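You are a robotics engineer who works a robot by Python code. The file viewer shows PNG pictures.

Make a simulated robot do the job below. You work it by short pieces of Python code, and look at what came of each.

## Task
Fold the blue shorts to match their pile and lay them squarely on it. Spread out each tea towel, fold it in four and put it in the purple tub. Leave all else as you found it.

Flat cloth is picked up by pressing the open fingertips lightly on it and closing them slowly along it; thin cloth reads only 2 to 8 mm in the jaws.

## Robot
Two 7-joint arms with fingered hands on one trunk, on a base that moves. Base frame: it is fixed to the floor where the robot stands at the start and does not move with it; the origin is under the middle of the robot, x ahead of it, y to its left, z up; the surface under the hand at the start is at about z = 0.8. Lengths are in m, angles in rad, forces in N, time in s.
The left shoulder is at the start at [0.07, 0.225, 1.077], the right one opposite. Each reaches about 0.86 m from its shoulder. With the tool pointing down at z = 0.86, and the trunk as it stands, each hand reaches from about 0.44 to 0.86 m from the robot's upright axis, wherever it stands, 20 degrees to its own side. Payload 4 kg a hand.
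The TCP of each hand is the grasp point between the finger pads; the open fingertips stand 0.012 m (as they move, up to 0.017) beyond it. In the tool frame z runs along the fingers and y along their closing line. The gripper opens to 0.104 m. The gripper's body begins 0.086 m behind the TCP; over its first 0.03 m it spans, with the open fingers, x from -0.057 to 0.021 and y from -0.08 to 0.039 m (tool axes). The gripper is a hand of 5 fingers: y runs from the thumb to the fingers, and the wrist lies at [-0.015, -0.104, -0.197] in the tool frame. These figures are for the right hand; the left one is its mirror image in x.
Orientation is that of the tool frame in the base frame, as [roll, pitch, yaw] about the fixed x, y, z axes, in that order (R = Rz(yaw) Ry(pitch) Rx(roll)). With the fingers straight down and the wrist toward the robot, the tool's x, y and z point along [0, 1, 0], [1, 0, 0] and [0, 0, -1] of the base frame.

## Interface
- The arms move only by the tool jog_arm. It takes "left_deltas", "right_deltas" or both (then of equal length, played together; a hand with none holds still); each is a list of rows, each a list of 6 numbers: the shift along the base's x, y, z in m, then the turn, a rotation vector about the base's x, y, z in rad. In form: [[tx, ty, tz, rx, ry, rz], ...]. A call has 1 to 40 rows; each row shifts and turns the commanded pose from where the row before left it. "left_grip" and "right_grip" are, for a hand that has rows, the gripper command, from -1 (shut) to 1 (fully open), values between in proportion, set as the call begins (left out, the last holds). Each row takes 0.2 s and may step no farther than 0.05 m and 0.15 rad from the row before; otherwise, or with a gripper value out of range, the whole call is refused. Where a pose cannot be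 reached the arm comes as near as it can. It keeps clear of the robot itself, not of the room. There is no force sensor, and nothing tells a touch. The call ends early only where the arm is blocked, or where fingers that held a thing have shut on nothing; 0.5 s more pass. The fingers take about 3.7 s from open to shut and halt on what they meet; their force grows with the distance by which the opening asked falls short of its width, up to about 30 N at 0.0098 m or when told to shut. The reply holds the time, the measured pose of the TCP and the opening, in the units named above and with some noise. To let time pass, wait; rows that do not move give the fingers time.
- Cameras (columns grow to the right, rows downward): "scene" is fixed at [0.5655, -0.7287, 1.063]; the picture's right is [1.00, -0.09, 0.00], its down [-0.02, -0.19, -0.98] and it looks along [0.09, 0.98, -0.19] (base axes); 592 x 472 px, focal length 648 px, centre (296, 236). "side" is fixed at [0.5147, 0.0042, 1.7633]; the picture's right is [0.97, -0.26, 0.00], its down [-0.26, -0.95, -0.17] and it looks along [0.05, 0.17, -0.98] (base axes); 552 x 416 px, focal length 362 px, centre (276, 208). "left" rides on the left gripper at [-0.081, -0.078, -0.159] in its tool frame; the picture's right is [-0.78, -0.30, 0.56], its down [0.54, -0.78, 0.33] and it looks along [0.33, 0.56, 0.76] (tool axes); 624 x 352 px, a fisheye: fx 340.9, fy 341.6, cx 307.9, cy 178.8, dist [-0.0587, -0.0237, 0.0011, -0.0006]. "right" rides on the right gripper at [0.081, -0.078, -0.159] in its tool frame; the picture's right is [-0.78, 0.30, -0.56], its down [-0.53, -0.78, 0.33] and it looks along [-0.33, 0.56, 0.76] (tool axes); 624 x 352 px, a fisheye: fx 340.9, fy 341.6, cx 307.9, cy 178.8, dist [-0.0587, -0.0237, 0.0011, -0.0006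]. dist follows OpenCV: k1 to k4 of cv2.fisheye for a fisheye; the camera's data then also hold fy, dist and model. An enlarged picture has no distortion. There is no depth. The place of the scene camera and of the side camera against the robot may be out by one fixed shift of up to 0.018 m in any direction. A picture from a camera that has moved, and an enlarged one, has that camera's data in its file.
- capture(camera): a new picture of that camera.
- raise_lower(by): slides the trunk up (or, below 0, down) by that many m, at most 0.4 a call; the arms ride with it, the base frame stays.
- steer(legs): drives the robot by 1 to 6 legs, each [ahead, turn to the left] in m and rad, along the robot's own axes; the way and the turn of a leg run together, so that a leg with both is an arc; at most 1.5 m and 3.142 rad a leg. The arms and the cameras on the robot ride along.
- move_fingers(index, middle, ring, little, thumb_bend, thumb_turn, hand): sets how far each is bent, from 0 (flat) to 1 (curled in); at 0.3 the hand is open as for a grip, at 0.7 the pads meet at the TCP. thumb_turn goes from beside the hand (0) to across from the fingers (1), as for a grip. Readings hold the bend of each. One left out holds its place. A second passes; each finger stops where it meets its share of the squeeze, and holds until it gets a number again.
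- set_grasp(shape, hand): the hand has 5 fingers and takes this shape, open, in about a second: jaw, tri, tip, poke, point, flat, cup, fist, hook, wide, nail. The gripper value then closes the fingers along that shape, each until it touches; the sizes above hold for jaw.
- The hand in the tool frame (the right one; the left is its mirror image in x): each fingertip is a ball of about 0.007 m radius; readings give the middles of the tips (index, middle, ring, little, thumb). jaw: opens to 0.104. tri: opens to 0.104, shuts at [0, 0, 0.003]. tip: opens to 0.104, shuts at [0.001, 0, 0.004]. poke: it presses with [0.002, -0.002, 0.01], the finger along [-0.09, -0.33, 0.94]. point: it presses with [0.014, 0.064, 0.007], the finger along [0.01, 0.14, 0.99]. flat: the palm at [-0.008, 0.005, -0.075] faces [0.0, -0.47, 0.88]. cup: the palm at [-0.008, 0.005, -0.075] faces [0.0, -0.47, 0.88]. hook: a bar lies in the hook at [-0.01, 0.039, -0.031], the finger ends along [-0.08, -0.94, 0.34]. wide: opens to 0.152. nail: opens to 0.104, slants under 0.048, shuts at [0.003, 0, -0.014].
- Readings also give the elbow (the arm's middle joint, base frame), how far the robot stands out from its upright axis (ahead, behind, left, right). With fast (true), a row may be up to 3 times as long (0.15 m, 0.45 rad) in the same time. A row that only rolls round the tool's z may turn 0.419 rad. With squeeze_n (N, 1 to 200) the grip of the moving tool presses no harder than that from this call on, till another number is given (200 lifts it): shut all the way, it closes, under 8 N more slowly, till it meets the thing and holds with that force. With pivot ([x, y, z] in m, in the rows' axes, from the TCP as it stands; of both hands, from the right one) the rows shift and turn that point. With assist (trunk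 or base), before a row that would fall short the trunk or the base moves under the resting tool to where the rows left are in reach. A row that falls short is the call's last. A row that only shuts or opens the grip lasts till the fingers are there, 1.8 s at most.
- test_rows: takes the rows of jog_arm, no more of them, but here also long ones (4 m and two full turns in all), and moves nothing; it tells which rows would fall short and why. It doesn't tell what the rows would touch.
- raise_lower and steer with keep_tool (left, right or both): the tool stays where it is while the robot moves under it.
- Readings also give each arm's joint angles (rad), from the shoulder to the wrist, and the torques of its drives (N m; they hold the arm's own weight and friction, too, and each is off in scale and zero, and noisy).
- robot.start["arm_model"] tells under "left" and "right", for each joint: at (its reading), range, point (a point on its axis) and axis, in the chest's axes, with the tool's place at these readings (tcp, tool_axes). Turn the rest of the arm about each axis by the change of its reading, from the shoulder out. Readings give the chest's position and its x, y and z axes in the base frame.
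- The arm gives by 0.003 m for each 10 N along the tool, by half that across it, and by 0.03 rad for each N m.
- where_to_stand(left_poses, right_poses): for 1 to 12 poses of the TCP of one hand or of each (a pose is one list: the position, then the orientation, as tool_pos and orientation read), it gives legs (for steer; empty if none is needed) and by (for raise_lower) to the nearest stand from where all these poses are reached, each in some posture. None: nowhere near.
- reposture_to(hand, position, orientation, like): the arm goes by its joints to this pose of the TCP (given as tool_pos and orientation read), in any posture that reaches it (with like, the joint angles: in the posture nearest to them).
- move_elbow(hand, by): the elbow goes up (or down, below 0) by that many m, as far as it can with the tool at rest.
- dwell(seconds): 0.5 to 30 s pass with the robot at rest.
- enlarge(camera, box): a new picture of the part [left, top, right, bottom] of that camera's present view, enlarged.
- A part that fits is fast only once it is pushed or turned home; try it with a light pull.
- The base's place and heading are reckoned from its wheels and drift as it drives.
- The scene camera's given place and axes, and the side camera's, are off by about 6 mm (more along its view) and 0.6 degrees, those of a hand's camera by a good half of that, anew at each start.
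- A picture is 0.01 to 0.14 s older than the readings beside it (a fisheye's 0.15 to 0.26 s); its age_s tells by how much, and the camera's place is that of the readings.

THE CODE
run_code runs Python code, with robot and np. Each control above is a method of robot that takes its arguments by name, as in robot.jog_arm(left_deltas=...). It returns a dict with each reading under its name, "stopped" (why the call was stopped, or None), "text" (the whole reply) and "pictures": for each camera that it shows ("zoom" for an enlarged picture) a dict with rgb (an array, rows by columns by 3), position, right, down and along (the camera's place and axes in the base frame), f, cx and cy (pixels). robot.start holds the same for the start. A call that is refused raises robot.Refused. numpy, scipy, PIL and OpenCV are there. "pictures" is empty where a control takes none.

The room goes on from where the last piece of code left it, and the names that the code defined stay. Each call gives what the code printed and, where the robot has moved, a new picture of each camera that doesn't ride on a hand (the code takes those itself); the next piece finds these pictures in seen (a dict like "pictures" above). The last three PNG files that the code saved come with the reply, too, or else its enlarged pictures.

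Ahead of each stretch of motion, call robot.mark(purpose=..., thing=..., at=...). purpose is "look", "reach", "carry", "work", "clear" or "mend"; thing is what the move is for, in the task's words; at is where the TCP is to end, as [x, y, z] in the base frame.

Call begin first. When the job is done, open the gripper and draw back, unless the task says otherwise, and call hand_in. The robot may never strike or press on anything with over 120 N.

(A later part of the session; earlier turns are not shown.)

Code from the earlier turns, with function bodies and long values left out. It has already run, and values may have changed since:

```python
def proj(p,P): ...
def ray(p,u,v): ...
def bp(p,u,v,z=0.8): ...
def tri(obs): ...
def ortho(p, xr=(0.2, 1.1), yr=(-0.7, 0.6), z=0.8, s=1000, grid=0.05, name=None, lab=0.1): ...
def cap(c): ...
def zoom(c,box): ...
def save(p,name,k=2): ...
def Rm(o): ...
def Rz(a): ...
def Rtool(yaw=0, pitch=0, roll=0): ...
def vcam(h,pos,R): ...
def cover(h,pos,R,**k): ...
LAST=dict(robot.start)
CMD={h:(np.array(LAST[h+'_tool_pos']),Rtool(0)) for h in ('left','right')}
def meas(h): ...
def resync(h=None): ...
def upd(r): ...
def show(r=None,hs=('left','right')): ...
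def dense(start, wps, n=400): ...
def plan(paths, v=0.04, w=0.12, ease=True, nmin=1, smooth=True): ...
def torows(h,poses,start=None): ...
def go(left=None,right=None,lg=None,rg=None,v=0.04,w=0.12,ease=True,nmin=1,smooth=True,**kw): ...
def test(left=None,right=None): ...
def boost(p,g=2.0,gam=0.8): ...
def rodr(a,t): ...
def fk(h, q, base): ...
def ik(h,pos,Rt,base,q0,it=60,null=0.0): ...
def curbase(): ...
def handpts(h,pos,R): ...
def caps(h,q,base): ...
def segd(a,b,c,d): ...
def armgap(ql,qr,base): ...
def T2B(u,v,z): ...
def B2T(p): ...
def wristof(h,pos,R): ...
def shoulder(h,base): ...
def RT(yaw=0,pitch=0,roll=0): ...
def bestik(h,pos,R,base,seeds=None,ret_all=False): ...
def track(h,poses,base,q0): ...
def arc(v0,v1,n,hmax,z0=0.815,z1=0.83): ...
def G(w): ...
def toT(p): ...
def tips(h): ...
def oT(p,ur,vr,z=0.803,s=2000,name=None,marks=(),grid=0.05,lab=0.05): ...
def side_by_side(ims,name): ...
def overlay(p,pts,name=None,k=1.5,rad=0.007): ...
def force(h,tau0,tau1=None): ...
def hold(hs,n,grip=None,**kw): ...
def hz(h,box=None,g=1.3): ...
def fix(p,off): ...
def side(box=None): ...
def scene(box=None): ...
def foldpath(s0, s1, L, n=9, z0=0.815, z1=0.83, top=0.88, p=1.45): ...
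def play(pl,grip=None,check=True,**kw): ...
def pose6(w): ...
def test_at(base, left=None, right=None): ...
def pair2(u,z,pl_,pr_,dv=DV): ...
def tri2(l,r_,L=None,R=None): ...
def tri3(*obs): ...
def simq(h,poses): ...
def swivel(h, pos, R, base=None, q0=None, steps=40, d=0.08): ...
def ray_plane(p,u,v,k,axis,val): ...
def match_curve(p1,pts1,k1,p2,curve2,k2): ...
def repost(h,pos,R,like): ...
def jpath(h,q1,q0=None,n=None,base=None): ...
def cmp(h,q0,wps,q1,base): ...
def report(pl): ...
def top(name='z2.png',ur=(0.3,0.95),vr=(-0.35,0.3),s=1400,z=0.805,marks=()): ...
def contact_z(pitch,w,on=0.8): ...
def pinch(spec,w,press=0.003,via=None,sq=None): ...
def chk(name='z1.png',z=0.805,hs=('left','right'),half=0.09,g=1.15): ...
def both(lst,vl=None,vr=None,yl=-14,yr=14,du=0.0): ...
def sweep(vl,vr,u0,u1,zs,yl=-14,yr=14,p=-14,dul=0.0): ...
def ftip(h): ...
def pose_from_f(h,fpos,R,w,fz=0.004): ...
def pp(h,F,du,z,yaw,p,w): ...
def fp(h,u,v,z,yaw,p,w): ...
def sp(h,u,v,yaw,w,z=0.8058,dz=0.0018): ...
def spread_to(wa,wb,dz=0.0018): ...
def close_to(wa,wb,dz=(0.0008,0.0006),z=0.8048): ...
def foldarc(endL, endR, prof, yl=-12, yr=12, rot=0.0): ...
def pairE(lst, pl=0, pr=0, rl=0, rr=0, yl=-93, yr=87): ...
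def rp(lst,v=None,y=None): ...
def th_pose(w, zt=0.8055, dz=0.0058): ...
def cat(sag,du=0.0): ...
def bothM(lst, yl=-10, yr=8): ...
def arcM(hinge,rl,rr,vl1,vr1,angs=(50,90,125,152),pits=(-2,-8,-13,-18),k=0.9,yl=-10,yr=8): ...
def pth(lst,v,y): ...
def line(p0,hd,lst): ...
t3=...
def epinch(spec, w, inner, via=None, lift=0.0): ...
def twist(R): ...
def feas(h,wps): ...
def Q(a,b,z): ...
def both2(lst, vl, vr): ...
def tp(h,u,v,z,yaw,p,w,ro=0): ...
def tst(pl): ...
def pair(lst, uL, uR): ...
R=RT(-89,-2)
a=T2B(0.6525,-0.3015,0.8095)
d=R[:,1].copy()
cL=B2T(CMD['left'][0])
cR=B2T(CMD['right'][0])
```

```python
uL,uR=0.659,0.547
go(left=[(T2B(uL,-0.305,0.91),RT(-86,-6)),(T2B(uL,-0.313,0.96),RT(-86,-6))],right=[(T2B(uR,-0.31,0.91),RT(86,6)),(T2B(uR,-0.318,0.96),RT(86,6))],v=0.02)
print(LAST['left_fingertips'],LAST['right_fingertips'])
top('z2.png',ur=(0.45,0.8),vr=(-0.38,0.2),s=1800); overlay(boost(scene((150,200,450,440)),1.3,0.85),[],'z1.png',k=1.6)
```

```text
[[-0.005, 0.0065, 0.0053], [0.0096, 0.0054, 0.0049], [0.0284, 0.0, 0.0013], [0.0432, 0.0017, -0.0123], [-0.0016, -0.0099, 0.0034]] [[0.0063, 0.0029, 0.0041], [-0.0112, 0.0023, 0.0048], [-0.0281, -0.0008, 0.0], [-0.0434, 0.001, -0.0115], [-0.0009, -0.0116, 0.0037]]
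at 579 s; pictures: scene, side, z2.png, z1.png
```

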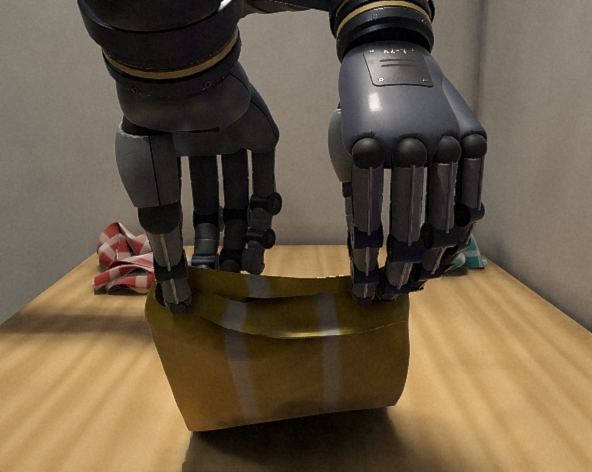

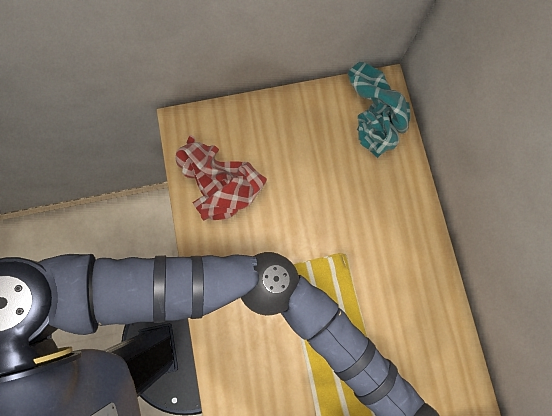

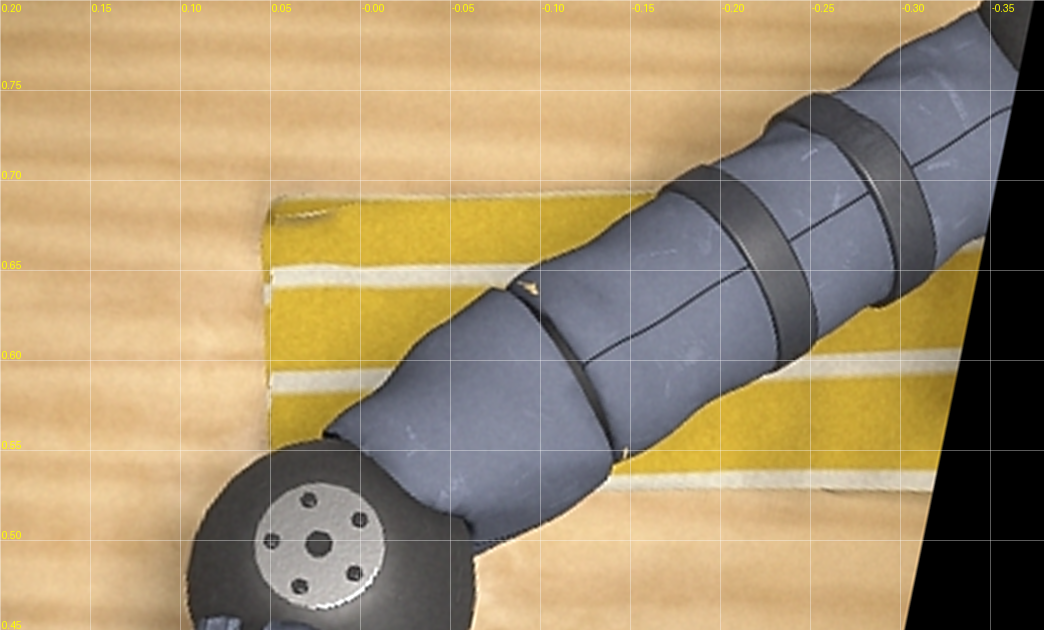

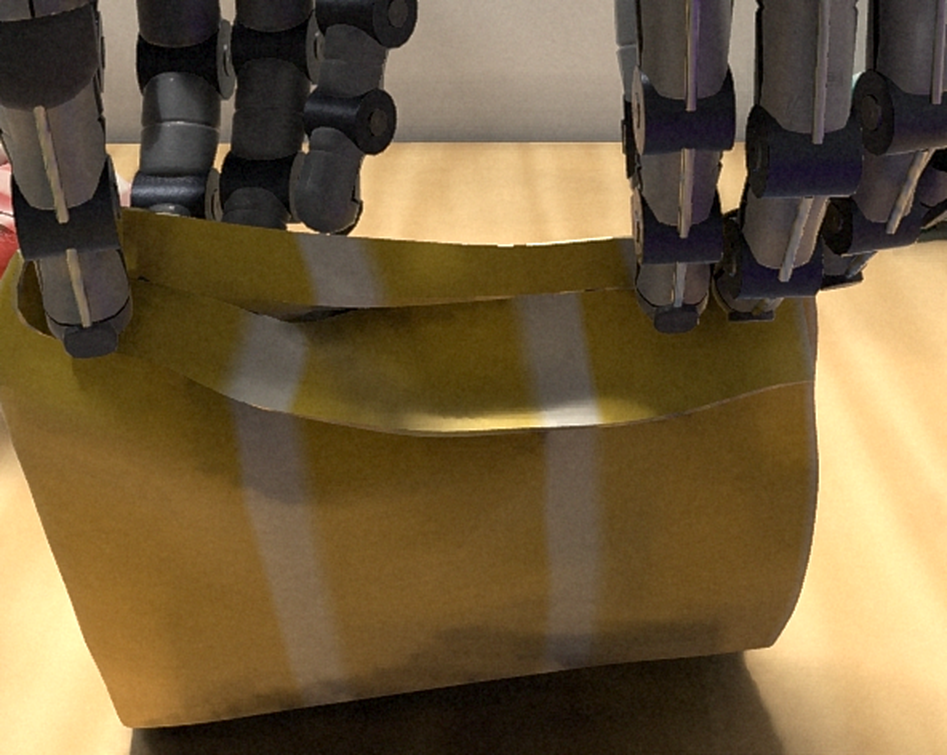

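```python
P={'left':[(T2B(0.659,-0.25,0.972),RT(-86,0)),(T2B(0.659,-0.16,0.968),RT(-86,8)),(T2B(0.658,-0.075,0.93),RT(-86,16,2)),(T2B(0.657,-0.008,0.872),RT(-86,24,4))],
   'right':[(T2B(0.547,-0.253,0.972),RT(86,1)),(T2B(0.547,-0.16,0.968),RT(86,-6)),(T2B(0.547,-0.073,0.93),RT(86,-13)),(T2B(0.547,-0.004,0.872),RT(86,-19,-3))]}
pl=plan(P,v=0.026); report(pl); play(pl); print(LAST['left_fingertips'],LAST['right_fingertips']); show()
top('z2.png',ur=(0.45,0.8),vr=(-0.3,0.2),s=1800); chk('z1.png',half=0.09,z=0.805); overlay(boost(scene((170,220,450,440)),1.3,0.85),[],'z3.png',k=1.6)
```

```text
left 15 rows; ikerr 0.0 elbow end [0.36 0.27 1.1 ] minz 1.1 max v 0.27 wrist minz 1.01 q end [ 0.74  0.69 -1.01  1.19  2.14 -0.99 -1.62] margin [1.69 0.39 1.11 0.99 0.72 0.98 1.38] max step 0.12
right 15 rows; ikerr 0.0 elbow end [ 0.49 -0.31  1.24] minz 1.24 max v -0.31 wrist minz 1.09 q end [ 1.47 -0.18 -2.09  1.26  1.6  -0.75 -0.06] margin [1.31 0.22 0.47 0.58 0.85 1.26 2.05] max step 0.15
span [0.11  0.112] gap 0.003
[[-0.005, 0.0065, 0.0053], [0.0096, 0.0054, 0.0049], [0.0284, 0.0, 0.0013], [0.0432, 0.0017, -0.0123], [-0.0014, -0.01, 0.0034]] [[0.0063, 0.0029, 0.0041], [-0.0112, 0.0023, 0.0048], [-0.0281, -0.0008, 0.0], [-0.0434, 0.001, -0.0115], [-0.0009, -0.0116, 0.0037]]
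t 583.0 stopped: None base [0.0964, -0.1605, -0.067] chest z 1.2842
  left [ 0.6546 -0.0476  0.8723] err [-0.7  0.5  0.3] 0.2deg w 0.0 q [0.745, 0.698, -1.019, 1.199, 2.149, -0.984, -1.614] elb [0.38, 0.246, 1.097]
  right [ 0.5448 -0.0369  0.8716] err [-0.9  0.5 -0.4] 0.1deg w 0.0 q [1.401, -0.145, -1.99, 1.26, 1.489, -0.833, -0.059] elb [0.473, -0.345, 1.221]
at 583 s; pictures: scene, side, z2.png, z1.png, z3.png
```

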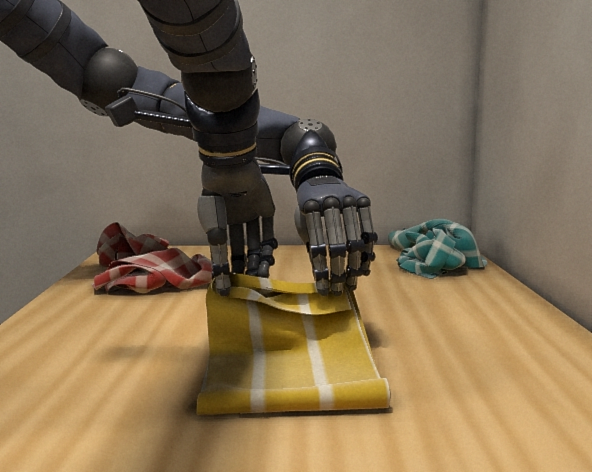

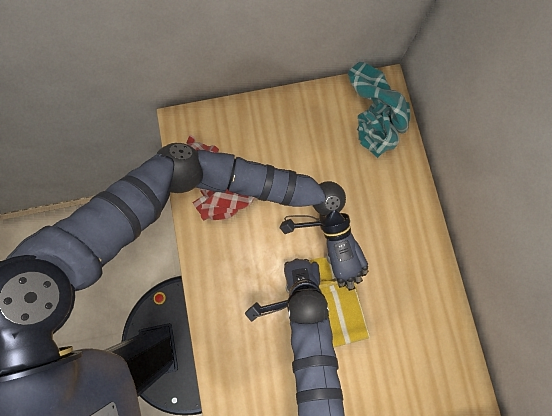

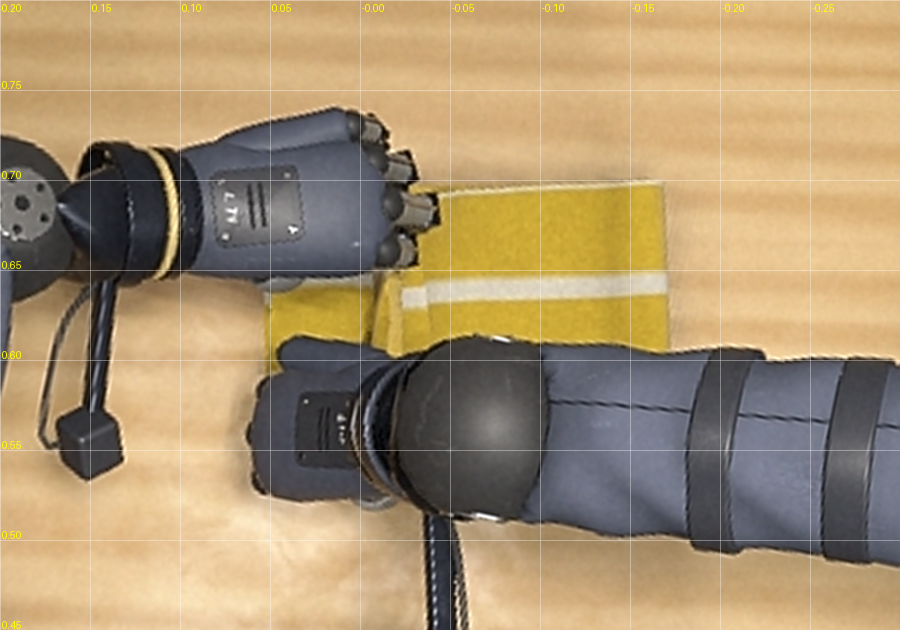

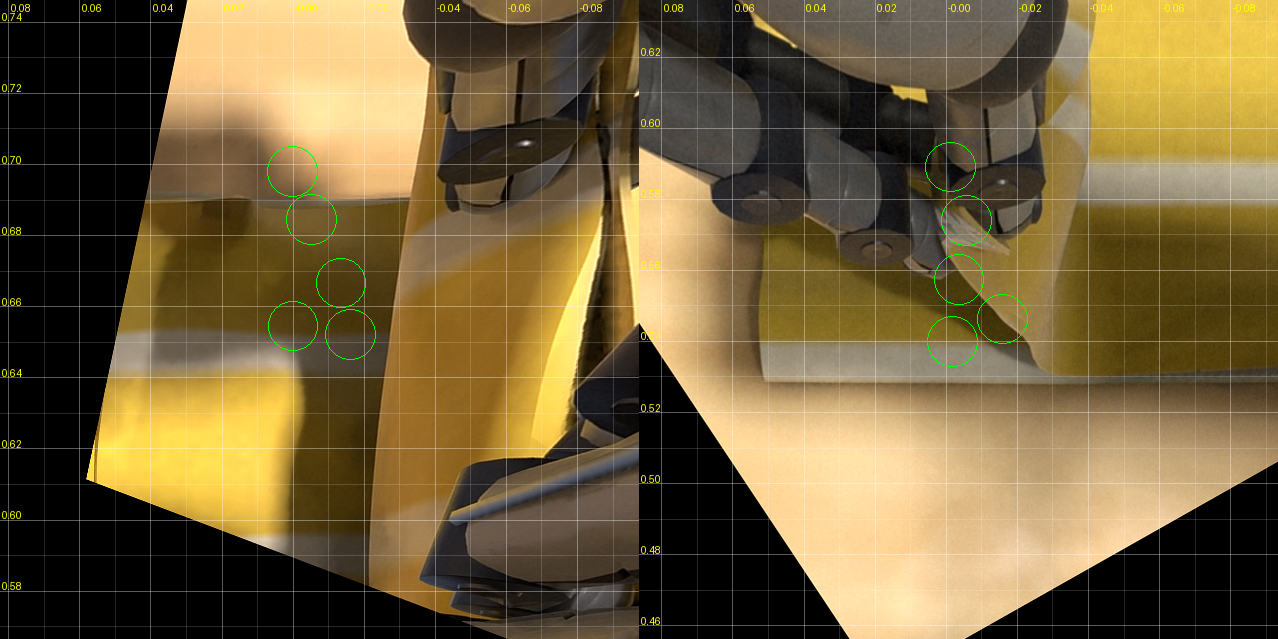

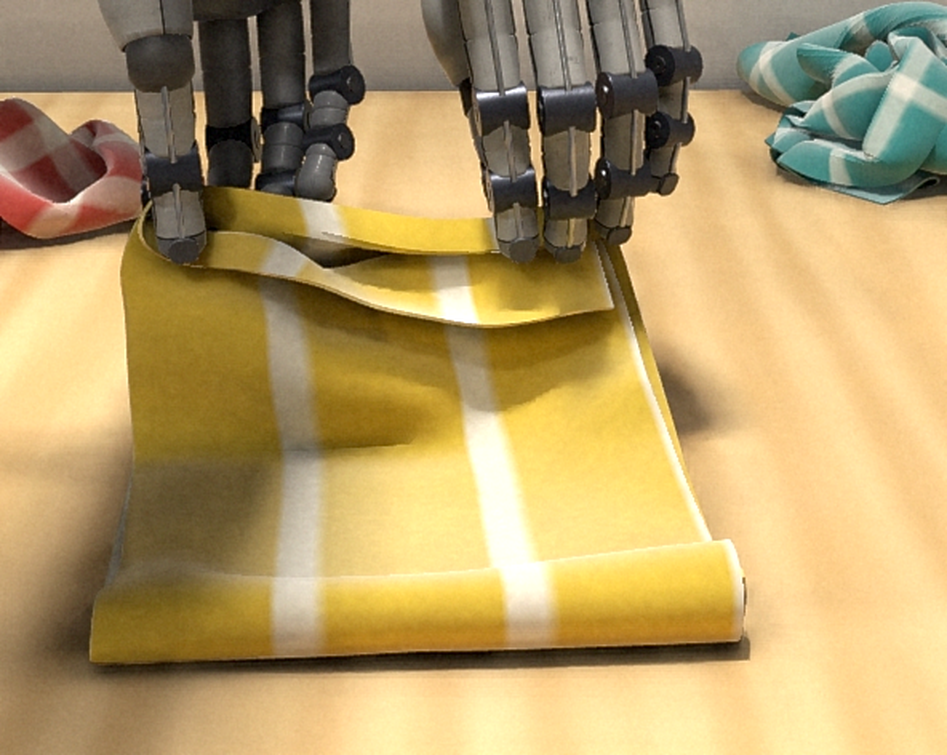

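```python
go(left=[(T2B(0.658,0.012,0.848),RT(-86,27,4)),(T2B(0.658,0.023,0.829),RT(-86,28,4))],right=[(T2B(0.548,0.016,0.848),RT(86,-21,-3)),(T2B(0.549,0.026,0.829),RT(86,-22,-3))],v=0.014)
robot.mark(purpose='clear',thing='yellow tea towel',at=[float(x) for x in T2B(0.66,0.07,0.89)])
go(left=[(T2B(0.658,0.028,0.835),RT(-86,22,4))],right=[(T2B(0.549,0.03,0.835),RT(86,-19,-2))],lg=G(0.045),rg=G(0.045),nmin=7,ease=False)
side_by_side([hz('left',(240,130,460,350),1.2),hz('right',(164,130,384,350),1.3)],'z1.png'); overlay(boost(scene((180,270,420,430)),1.3,0.85),[],'z3.png',k=1.8)
```

```text
at 586 s; pictures: scene, side, z1.png, z3.png
```

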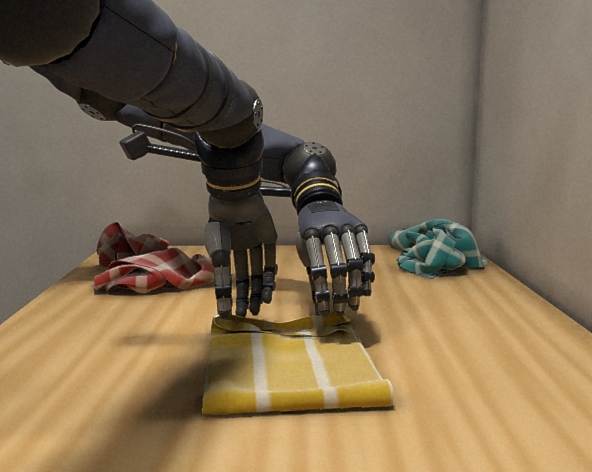

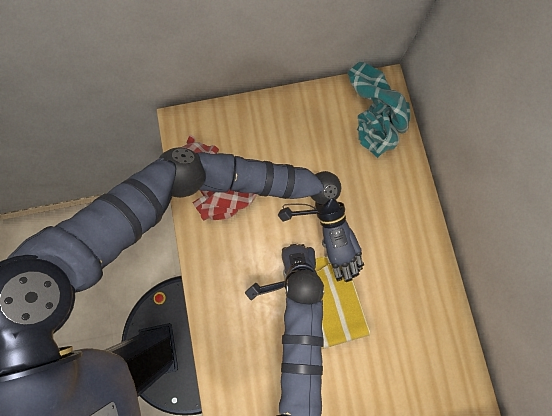

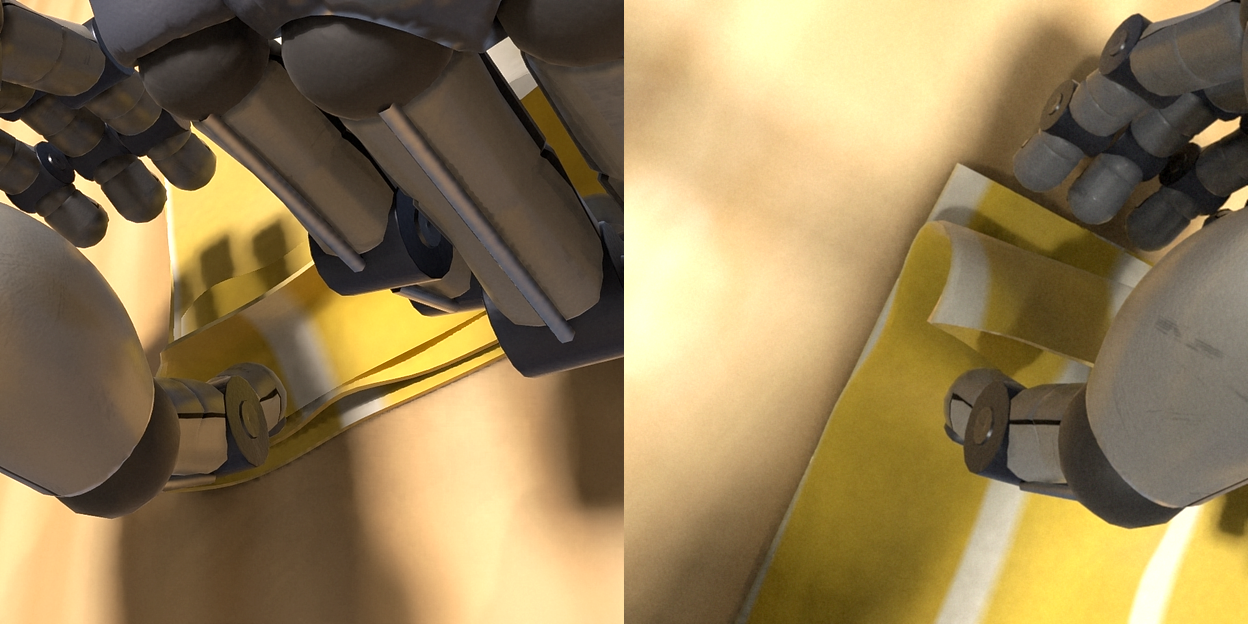

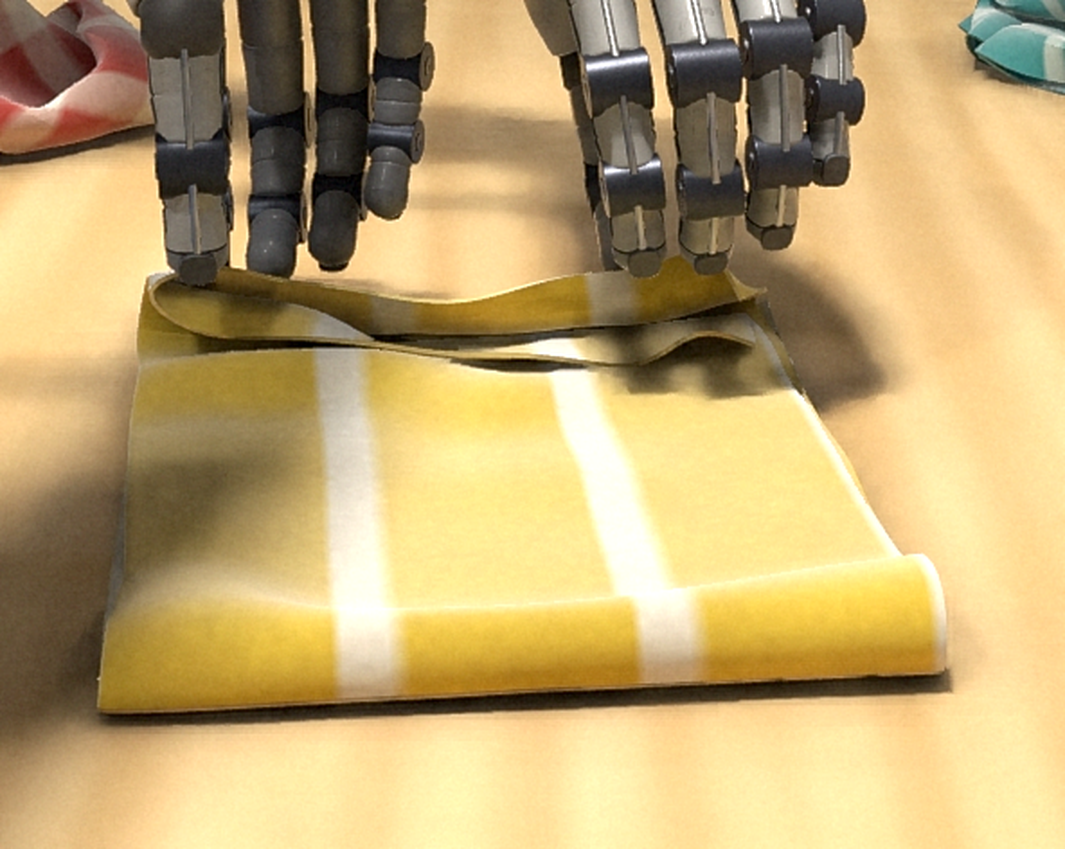

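```python
cb=[(-0.016,0.838,8),(-0.022,0.8195,-5),(0.0,0.8175,-7),(0.025,0.821,-7),(0.058,0.818,-7),(0.072,0.86,-5)]
P={'left':[fp('left',0.661,v,z,-86,p,0.045) for v,z,p in cb],'right':[tp('right',0.55,v,z,86,-p,0.045) for v,z,p in cb]}
pl=plan(P,v=0.018,w=0.1); report(pl)
robot.mark(purpose='work',thing='yellow tea towel (smooth the end)',at=[float(x) for x in P['left'][-2][0]])
play(pl)
side_by_side([hz('left',(240,130,460,350),1.2),hz('right',(164,130,384,350),1.3)],'z1.png'); overlay(boost(scene((180,270,420,430)),1.3,0.85),[],'z3.png',k=1.8)
```

```text
left 13 rows; ikerr 0.0003 elbow end [0.39 0.29 1.16] minz 1.1 max v 0.29 wrist minz 0.99 q end [ 1.    0.8  -1.29  1.23  1.8  -1.09 -1.28] margin [1.91 1.03 1.21 1.05 0.76 0.91 1.33] max step 0.13
right 13 rows; ikerr 0.0001 elbow end [ 0.45 -0.3   1.11] minz 1.08 max v -0.3 wrist minz 1.01 q end [ 0.99 -0.17 -1.51  1.05  1.25 -0.72 -0.38] margin [1.9  0.23 0.94 0.96 1.57 1.   2.49] max step 0.1
span [0.104 0.108] gap 0.001
at 590 s; pictures: scene, side, z1.png, z3.png
```

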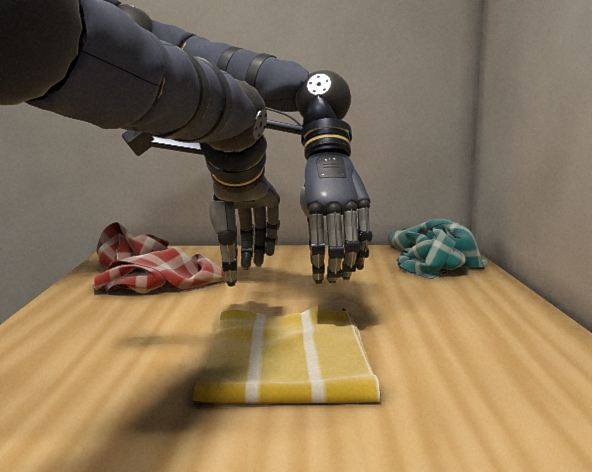

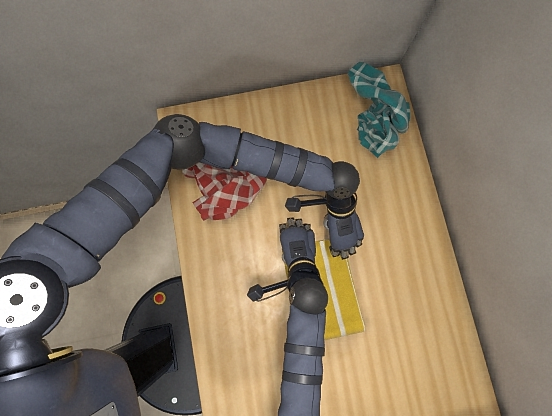

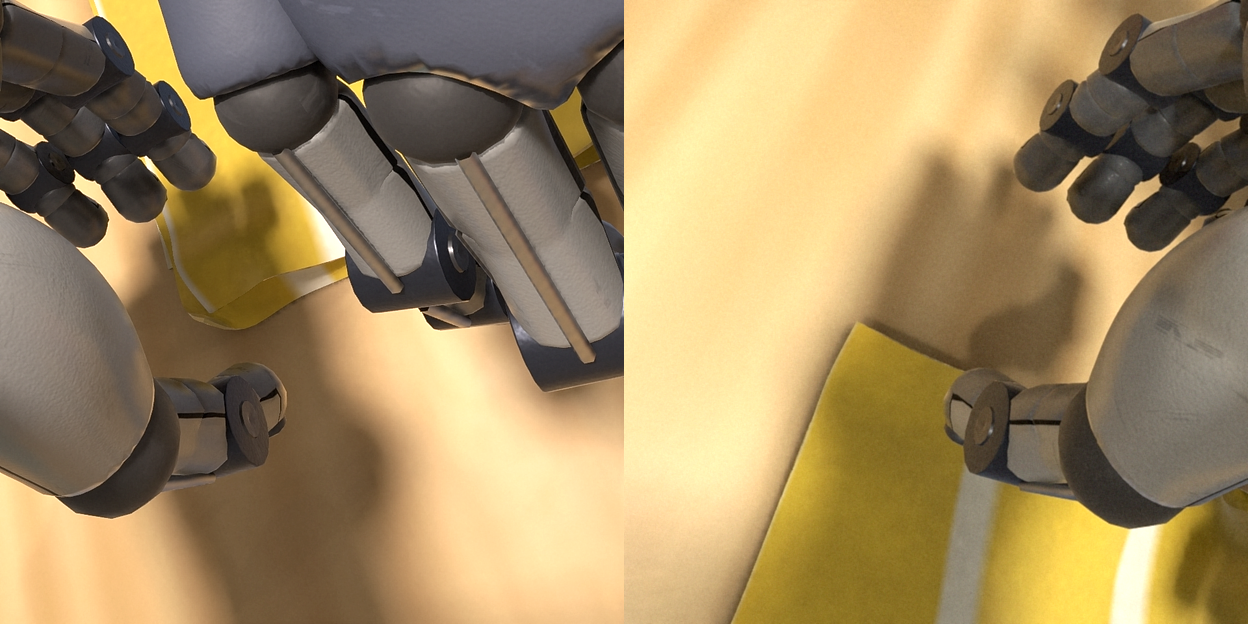

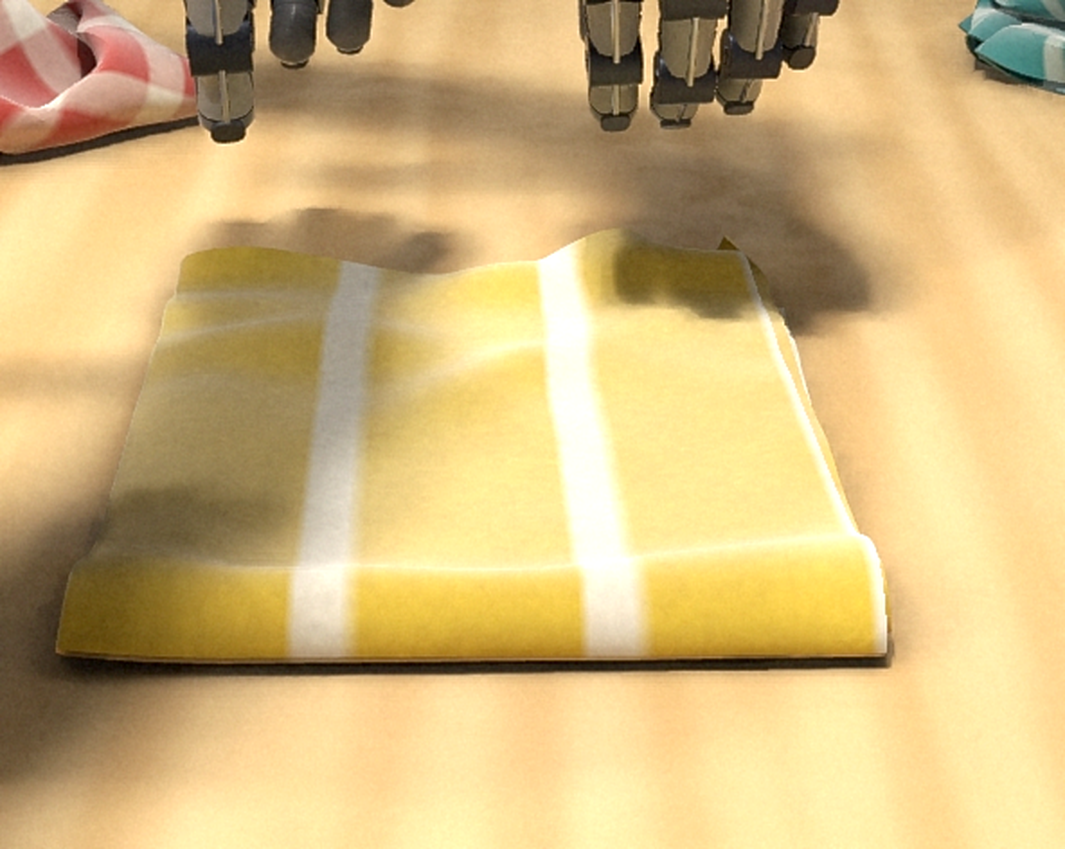

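```python
top('z2.png',ur=(0.45,0.8),vr=(-0.3,0.2),s=1800)
S=scene(); print(ray_plane(S,194,402,1,2,0.803).round(3),ray_plane(S,381,402,1,2,0.803).round(3))
for yaw in (-40,-55,-70,-85):
    for p,ro in ((-3,0),(-12,0),(-20,0)):
        wp=[(T2B(0.56,-0.06,0.92),RT(30,-10)),(T2B(0.60,-0.13,0.88),RT(-30,p)),(T2B(0.60,-0.12,0.818),RT(yaw,p,ro))]
        e,m,q=feas('right',wp); print(yaw,p,ro,round(e,3),round(m,2),q.round(2))
print(t3 if 't3' in globals() else None)
```

```text
[ 0.527 -0.146  0.803] [ 0.696 -0.151  0.803]
-40 -3 0 0.0 0.23 [ 0.79  0.   -1.41  1.31  0.23 -1.73  1.94]
-40 -12 0 0.0 0.28 [ 0.81  0.04 -1.35  1.32  0.38 -1.67  1.89]
-40 -20 0 0.0 0.31 [ 0.82  0.07 -1.29  1.3   0.52 -1.61  1.83]
-55 -3 0 0.0 0.16 [ 0.77 -0.08 -1.33  1.19  0.23 -1.83  2.1 ]
-55 -12 0 0.0 0.23 [ 0.79 -0.02 -1.28  1.24  0.36 -1.76  2.08]
-55 -20 0 0.0 0.29 [ 0.8   0.03 -1.24  1.26  0.49 -1.69  2.04]
-70 -3 0 0.0 0.09 [ 0.77 -0.17 -1.25  1.05  0.22 -1.9   2.26]
-70 -12 0 0.0 0.16 [ 0.77 -0.08 -1.21  1.15  0.35 -1.84  2.26]
-70 -20 0 0.0 0.24 [ 0.77 -0.01 -1.18  1.22  0.47 -1.77  2.25]
-85 -3 0 0.0 0.04 [ 0.77 -0.25 -1.15  0.89  0.23 -1.95  2.43]
-85 -12 0 0.0 0.11 [ 0.76 -0.14 -1.13  1.06  0.34 -1.9   2.45]
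-85 -20 0 0.0 0.18 [ 0.75 -0.05 -1.11  1.17  0.45 -1.82  2.46]
[(array([ 0.74281662, -0.38606796,  0.875     ]), array([[ 0.95506681,  0.24184851,  0.17133793],
       [ 0.18232306, -0.93515881,  0.3037043 ],
       [ 0.23367861, -0.25881905, -0.9372337 ]])), (array([ 0.74353389, -0.45624264,  0.908     ]), array([[ 0.9522161 ,  0.11072945,  0.28464626],
       [ 0.04382741, -0.97185993,  0.23144641],
       [ 0.30226423, -0.20791169, -0.93027365]])), (array([ 0.73803953, -0.54607477,  0.87      ]), array([[ 0.94138885,  0.04295671,  0.33457698],
       [-0.01834583, -0.98387043,  0.17793931],
       [ 0.33682409, -0.17364818, -0.92541658]])), (array([ 0.73193467, -0.64588825,  0.84      ]), array([[ 0.94017512,  0.00859396,  0.34058316],
       [-0.05118865, -0.98477025,  0.16615435],
       [ 0.33682409, -0.17364818, -0.92541658]])), (array([ 0.7264403 , -0.73572039,  0.83      ]), array([[ 0.93991697,  0.00869333,  0.34129242],
       [-0.02160762, -0.99615677,  0.08488114],
       [ 0.34071865, -0.08715574, -0.93611681]]))]
at 590 s; pictures: z2.png
```

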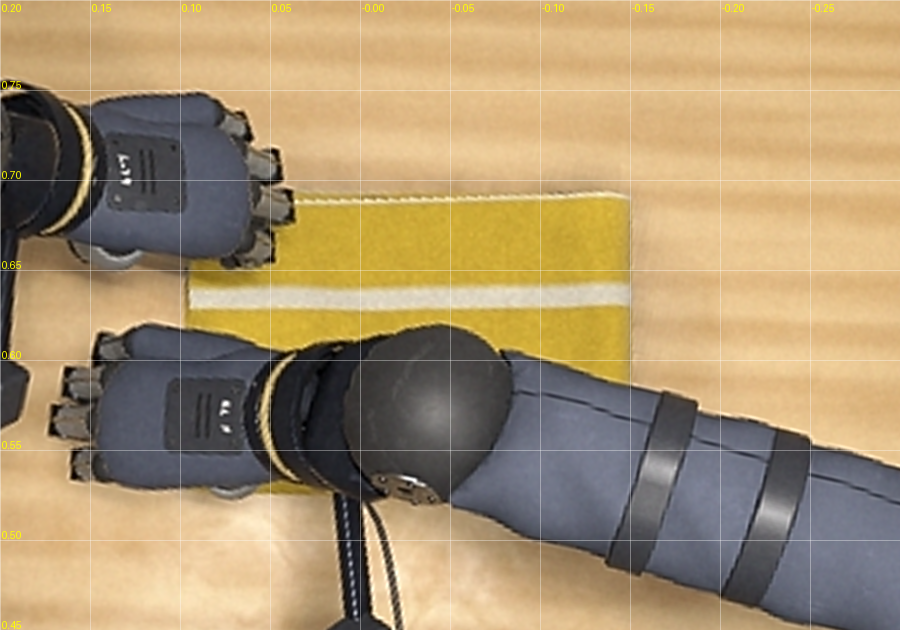

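```python
w=0.05; preR=tp('right',0.61,-0.107,0.852,-80,-4,w); print(B2T(preR[0]))
P={'right':[(T2B(0.55,0.03,0.90),RT(60,0)),(T2B(0.575,-0.09,0.915),RT(0,-6)),(T2B(0.605,-0.135,0.89),RT(-55,-6)),preR],
   'left':[(T2B(0.675,0.15,0.90),RT(-75,0)),(T2B(0.68,0.21,0.94),RT(-58,4,4)),(T2B(0.67,0.23,0.96),RT(-45,6,4)),(T2B(0.665,0.235,0.965),RT(-40,6,4))]}
pl=plan(P,v=0.04,w=0.145); report(pl)
robot.mark(purpose='reach',thing='folded yellow tea towel',at=[float(x) for x in T2B(0.61,-0.12,0.816)])
play(pl,{'right':G(w)}); show(); print([B2T(t).round(4) for t in tips('right')[[0,1,2,4]]])
chk('z1.png',hs=('right',),half=0.09,z=0.81); top('z2.png',ur=(0.45,0.8),vr=(-0.3,0.2),s=1800); overlay(boost(scene((180,270,420,430)),1.3,0.85),[],'z3.png',k=1.8)
```

```text
[ 0.61557954 -0.13864317  0.85276048]
right 22 rows; ikerr 0.0001 elbow end [ 0.42 -0.32  1.08] minz 1.06 max v -0.32 wrist minz 1.06 q end [ 0.85 -0.13 -1.22  1.07  0.36 -2.    2.39] margin [1.94 0.27 1.02 0.78 1.72 0.   0.61] max step 0.31
left 22 rows; ikerr 0.0003 elbow end [0.28 0.38 1.22] minz 1.16 max v 0.38 wrist minz 1.08 q end [ 0.95  1.27 -1.19  1.56  1.78 -0.66 -0.66] margin [1.96 1.22 1.29 0.95 0.93 0.91 1.72] max step 0.05
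span [0.111 0.393] gap 0.014
t 594.4 stopped: None base [0.0964, -0.1605, -0.067] chest z 1.2851
  left [0.6778 0.1939 0.9652] err [-0.3 -0.1  0.2] 0.2deg w 0.0452 q [0.935, 1.272, -1.183, 1.564, 1.773, -0.658, -0.656] elb [0.297, 0.363, 1.223]
  right [ 0.6047 -0.1743  0.8523] err [-1.3  1.7 -0.5] 0.5deg w 0.049 q [0.888, -0.12, -1.286, 1.073, 0.45, -1.977, 2.442] elb [0.411, -0.347, 1.084]
[array([ 0.6253, -0.1675,  0.8459]), array([ 0.6089, -0.1705,  0.8461]), array([ 0.5916, -0.1734,  0.8501]), array([ 0.6082, -0.1045,  0.8519])]
at 594 s; pictures: scene, side, z1.png, z2.png, z3.png
```

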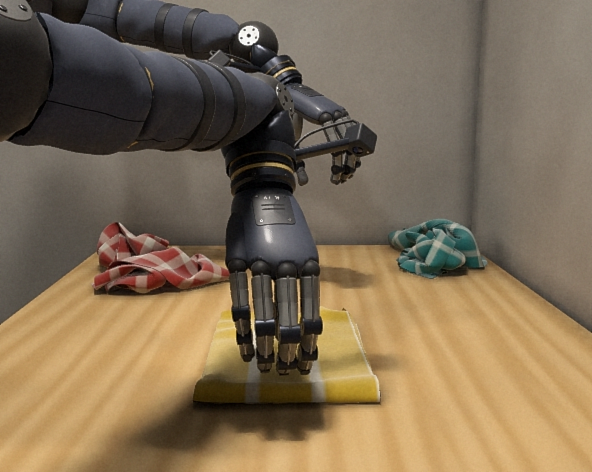

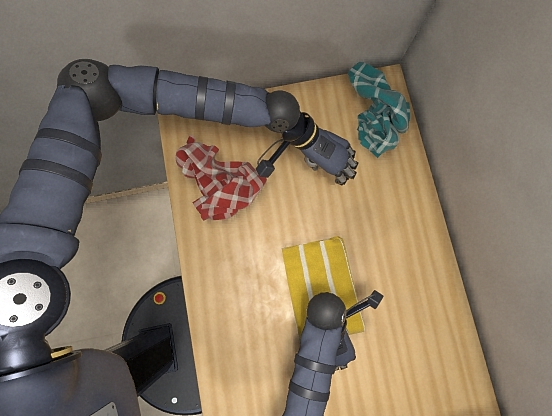

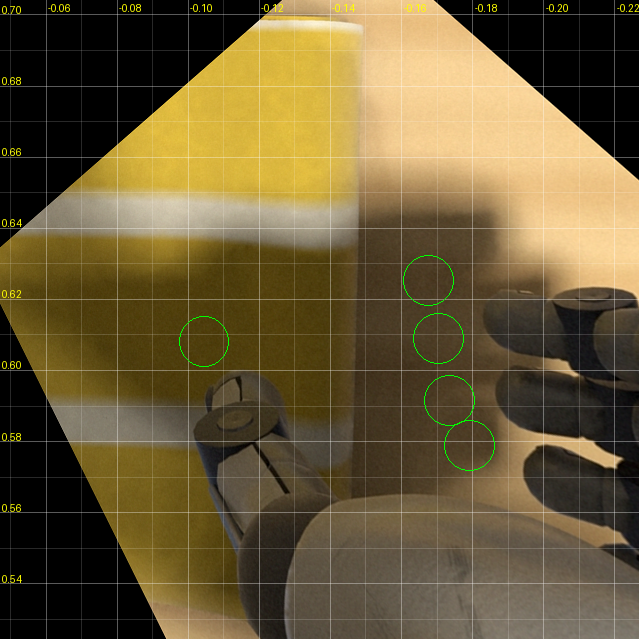

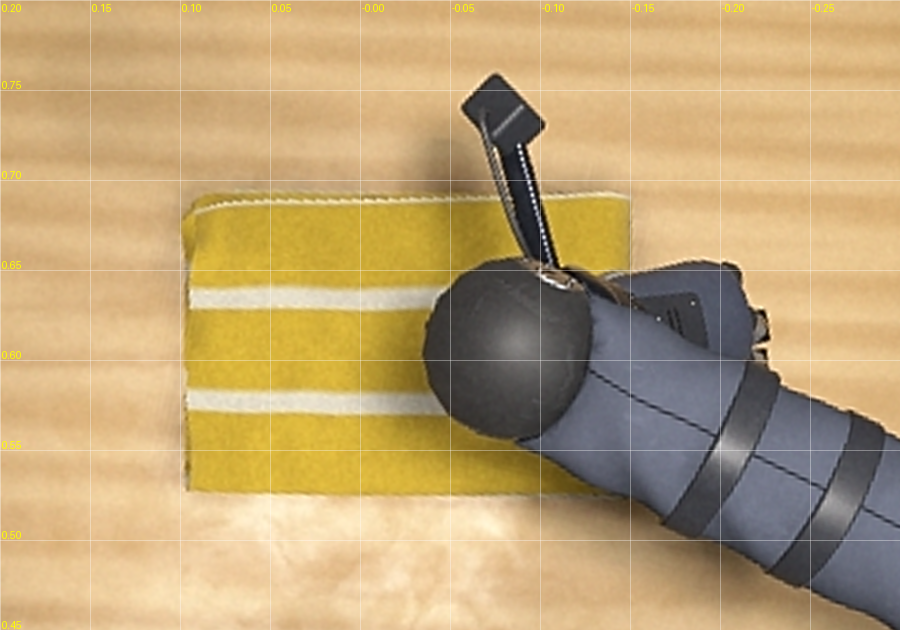

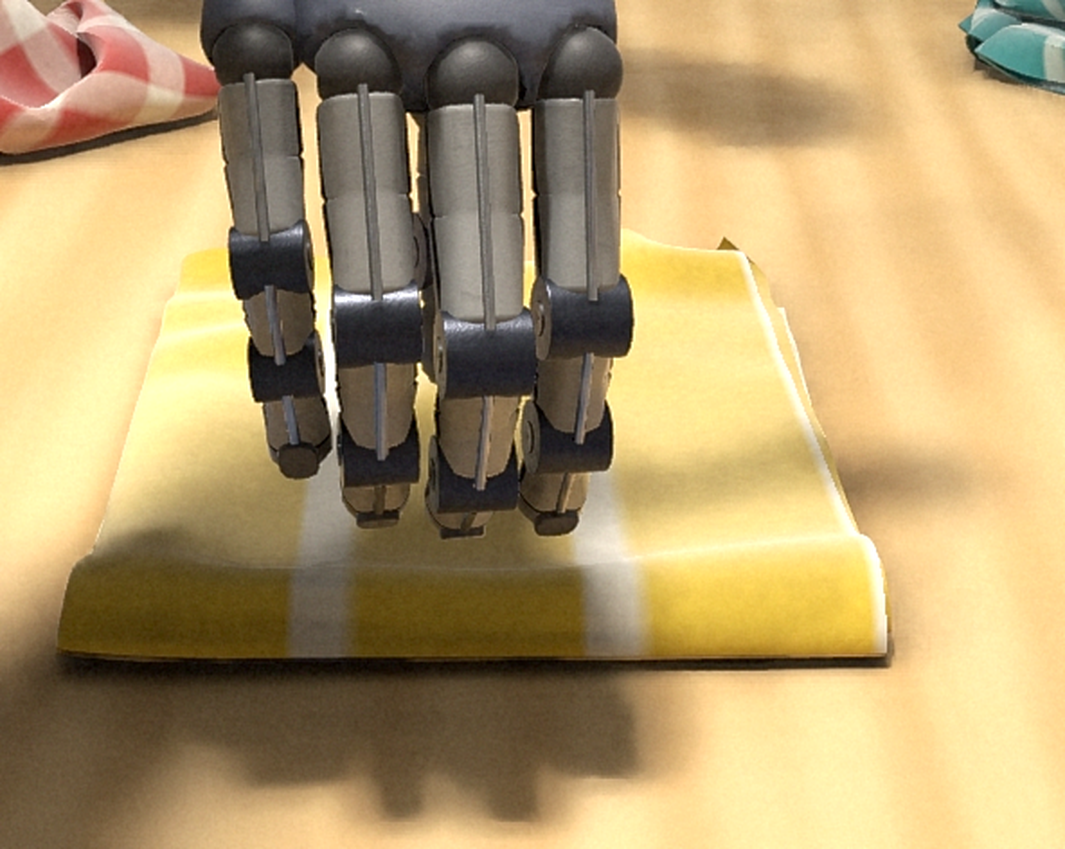

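```python
epinch({'right':(0.611,-0.106,0.815,-82,-4.5)},0.05,{'right':'t'})
i0=hz('right',(200,150,380,330),1.3); c=B2T(CMD['right'][0])
robot.mark(purpose='carry',thing='folded yellow tea towel',at=[float(x) for x in T2B(0.77,-0.68,0.83)])
go(right=[(T2B(c[0],c[1],0.823),RT(-82,-6)),(T2B(c[0]+0.006,c[1]-0.012,0.838),RT(-78,-12))],v=0.01); print(LAST['right_fingertips'])
side_by_side([i0,hz('right',(200,150,380,330),1.3)],'z1.png'); overlay(boost(scene((180,270,420,430)),1.3,0.85),[],'z3.png',k=1.8)
```

```text
right give -0.1 0.7 thumb y -0.013 index y 0.0054 middle y 0.003 w 0.0
[[0.0026, 0.0032, 0.0033], [-0.0114, 0.0023, 0.0039], [-0.0284, -0.0001, -0.0001], [-0.0433, 0.0016, -0.0122], [0.0002, -0.011, 0.0049]]
at 600 s; pictures: scene, side, z1.png, z3.png
```

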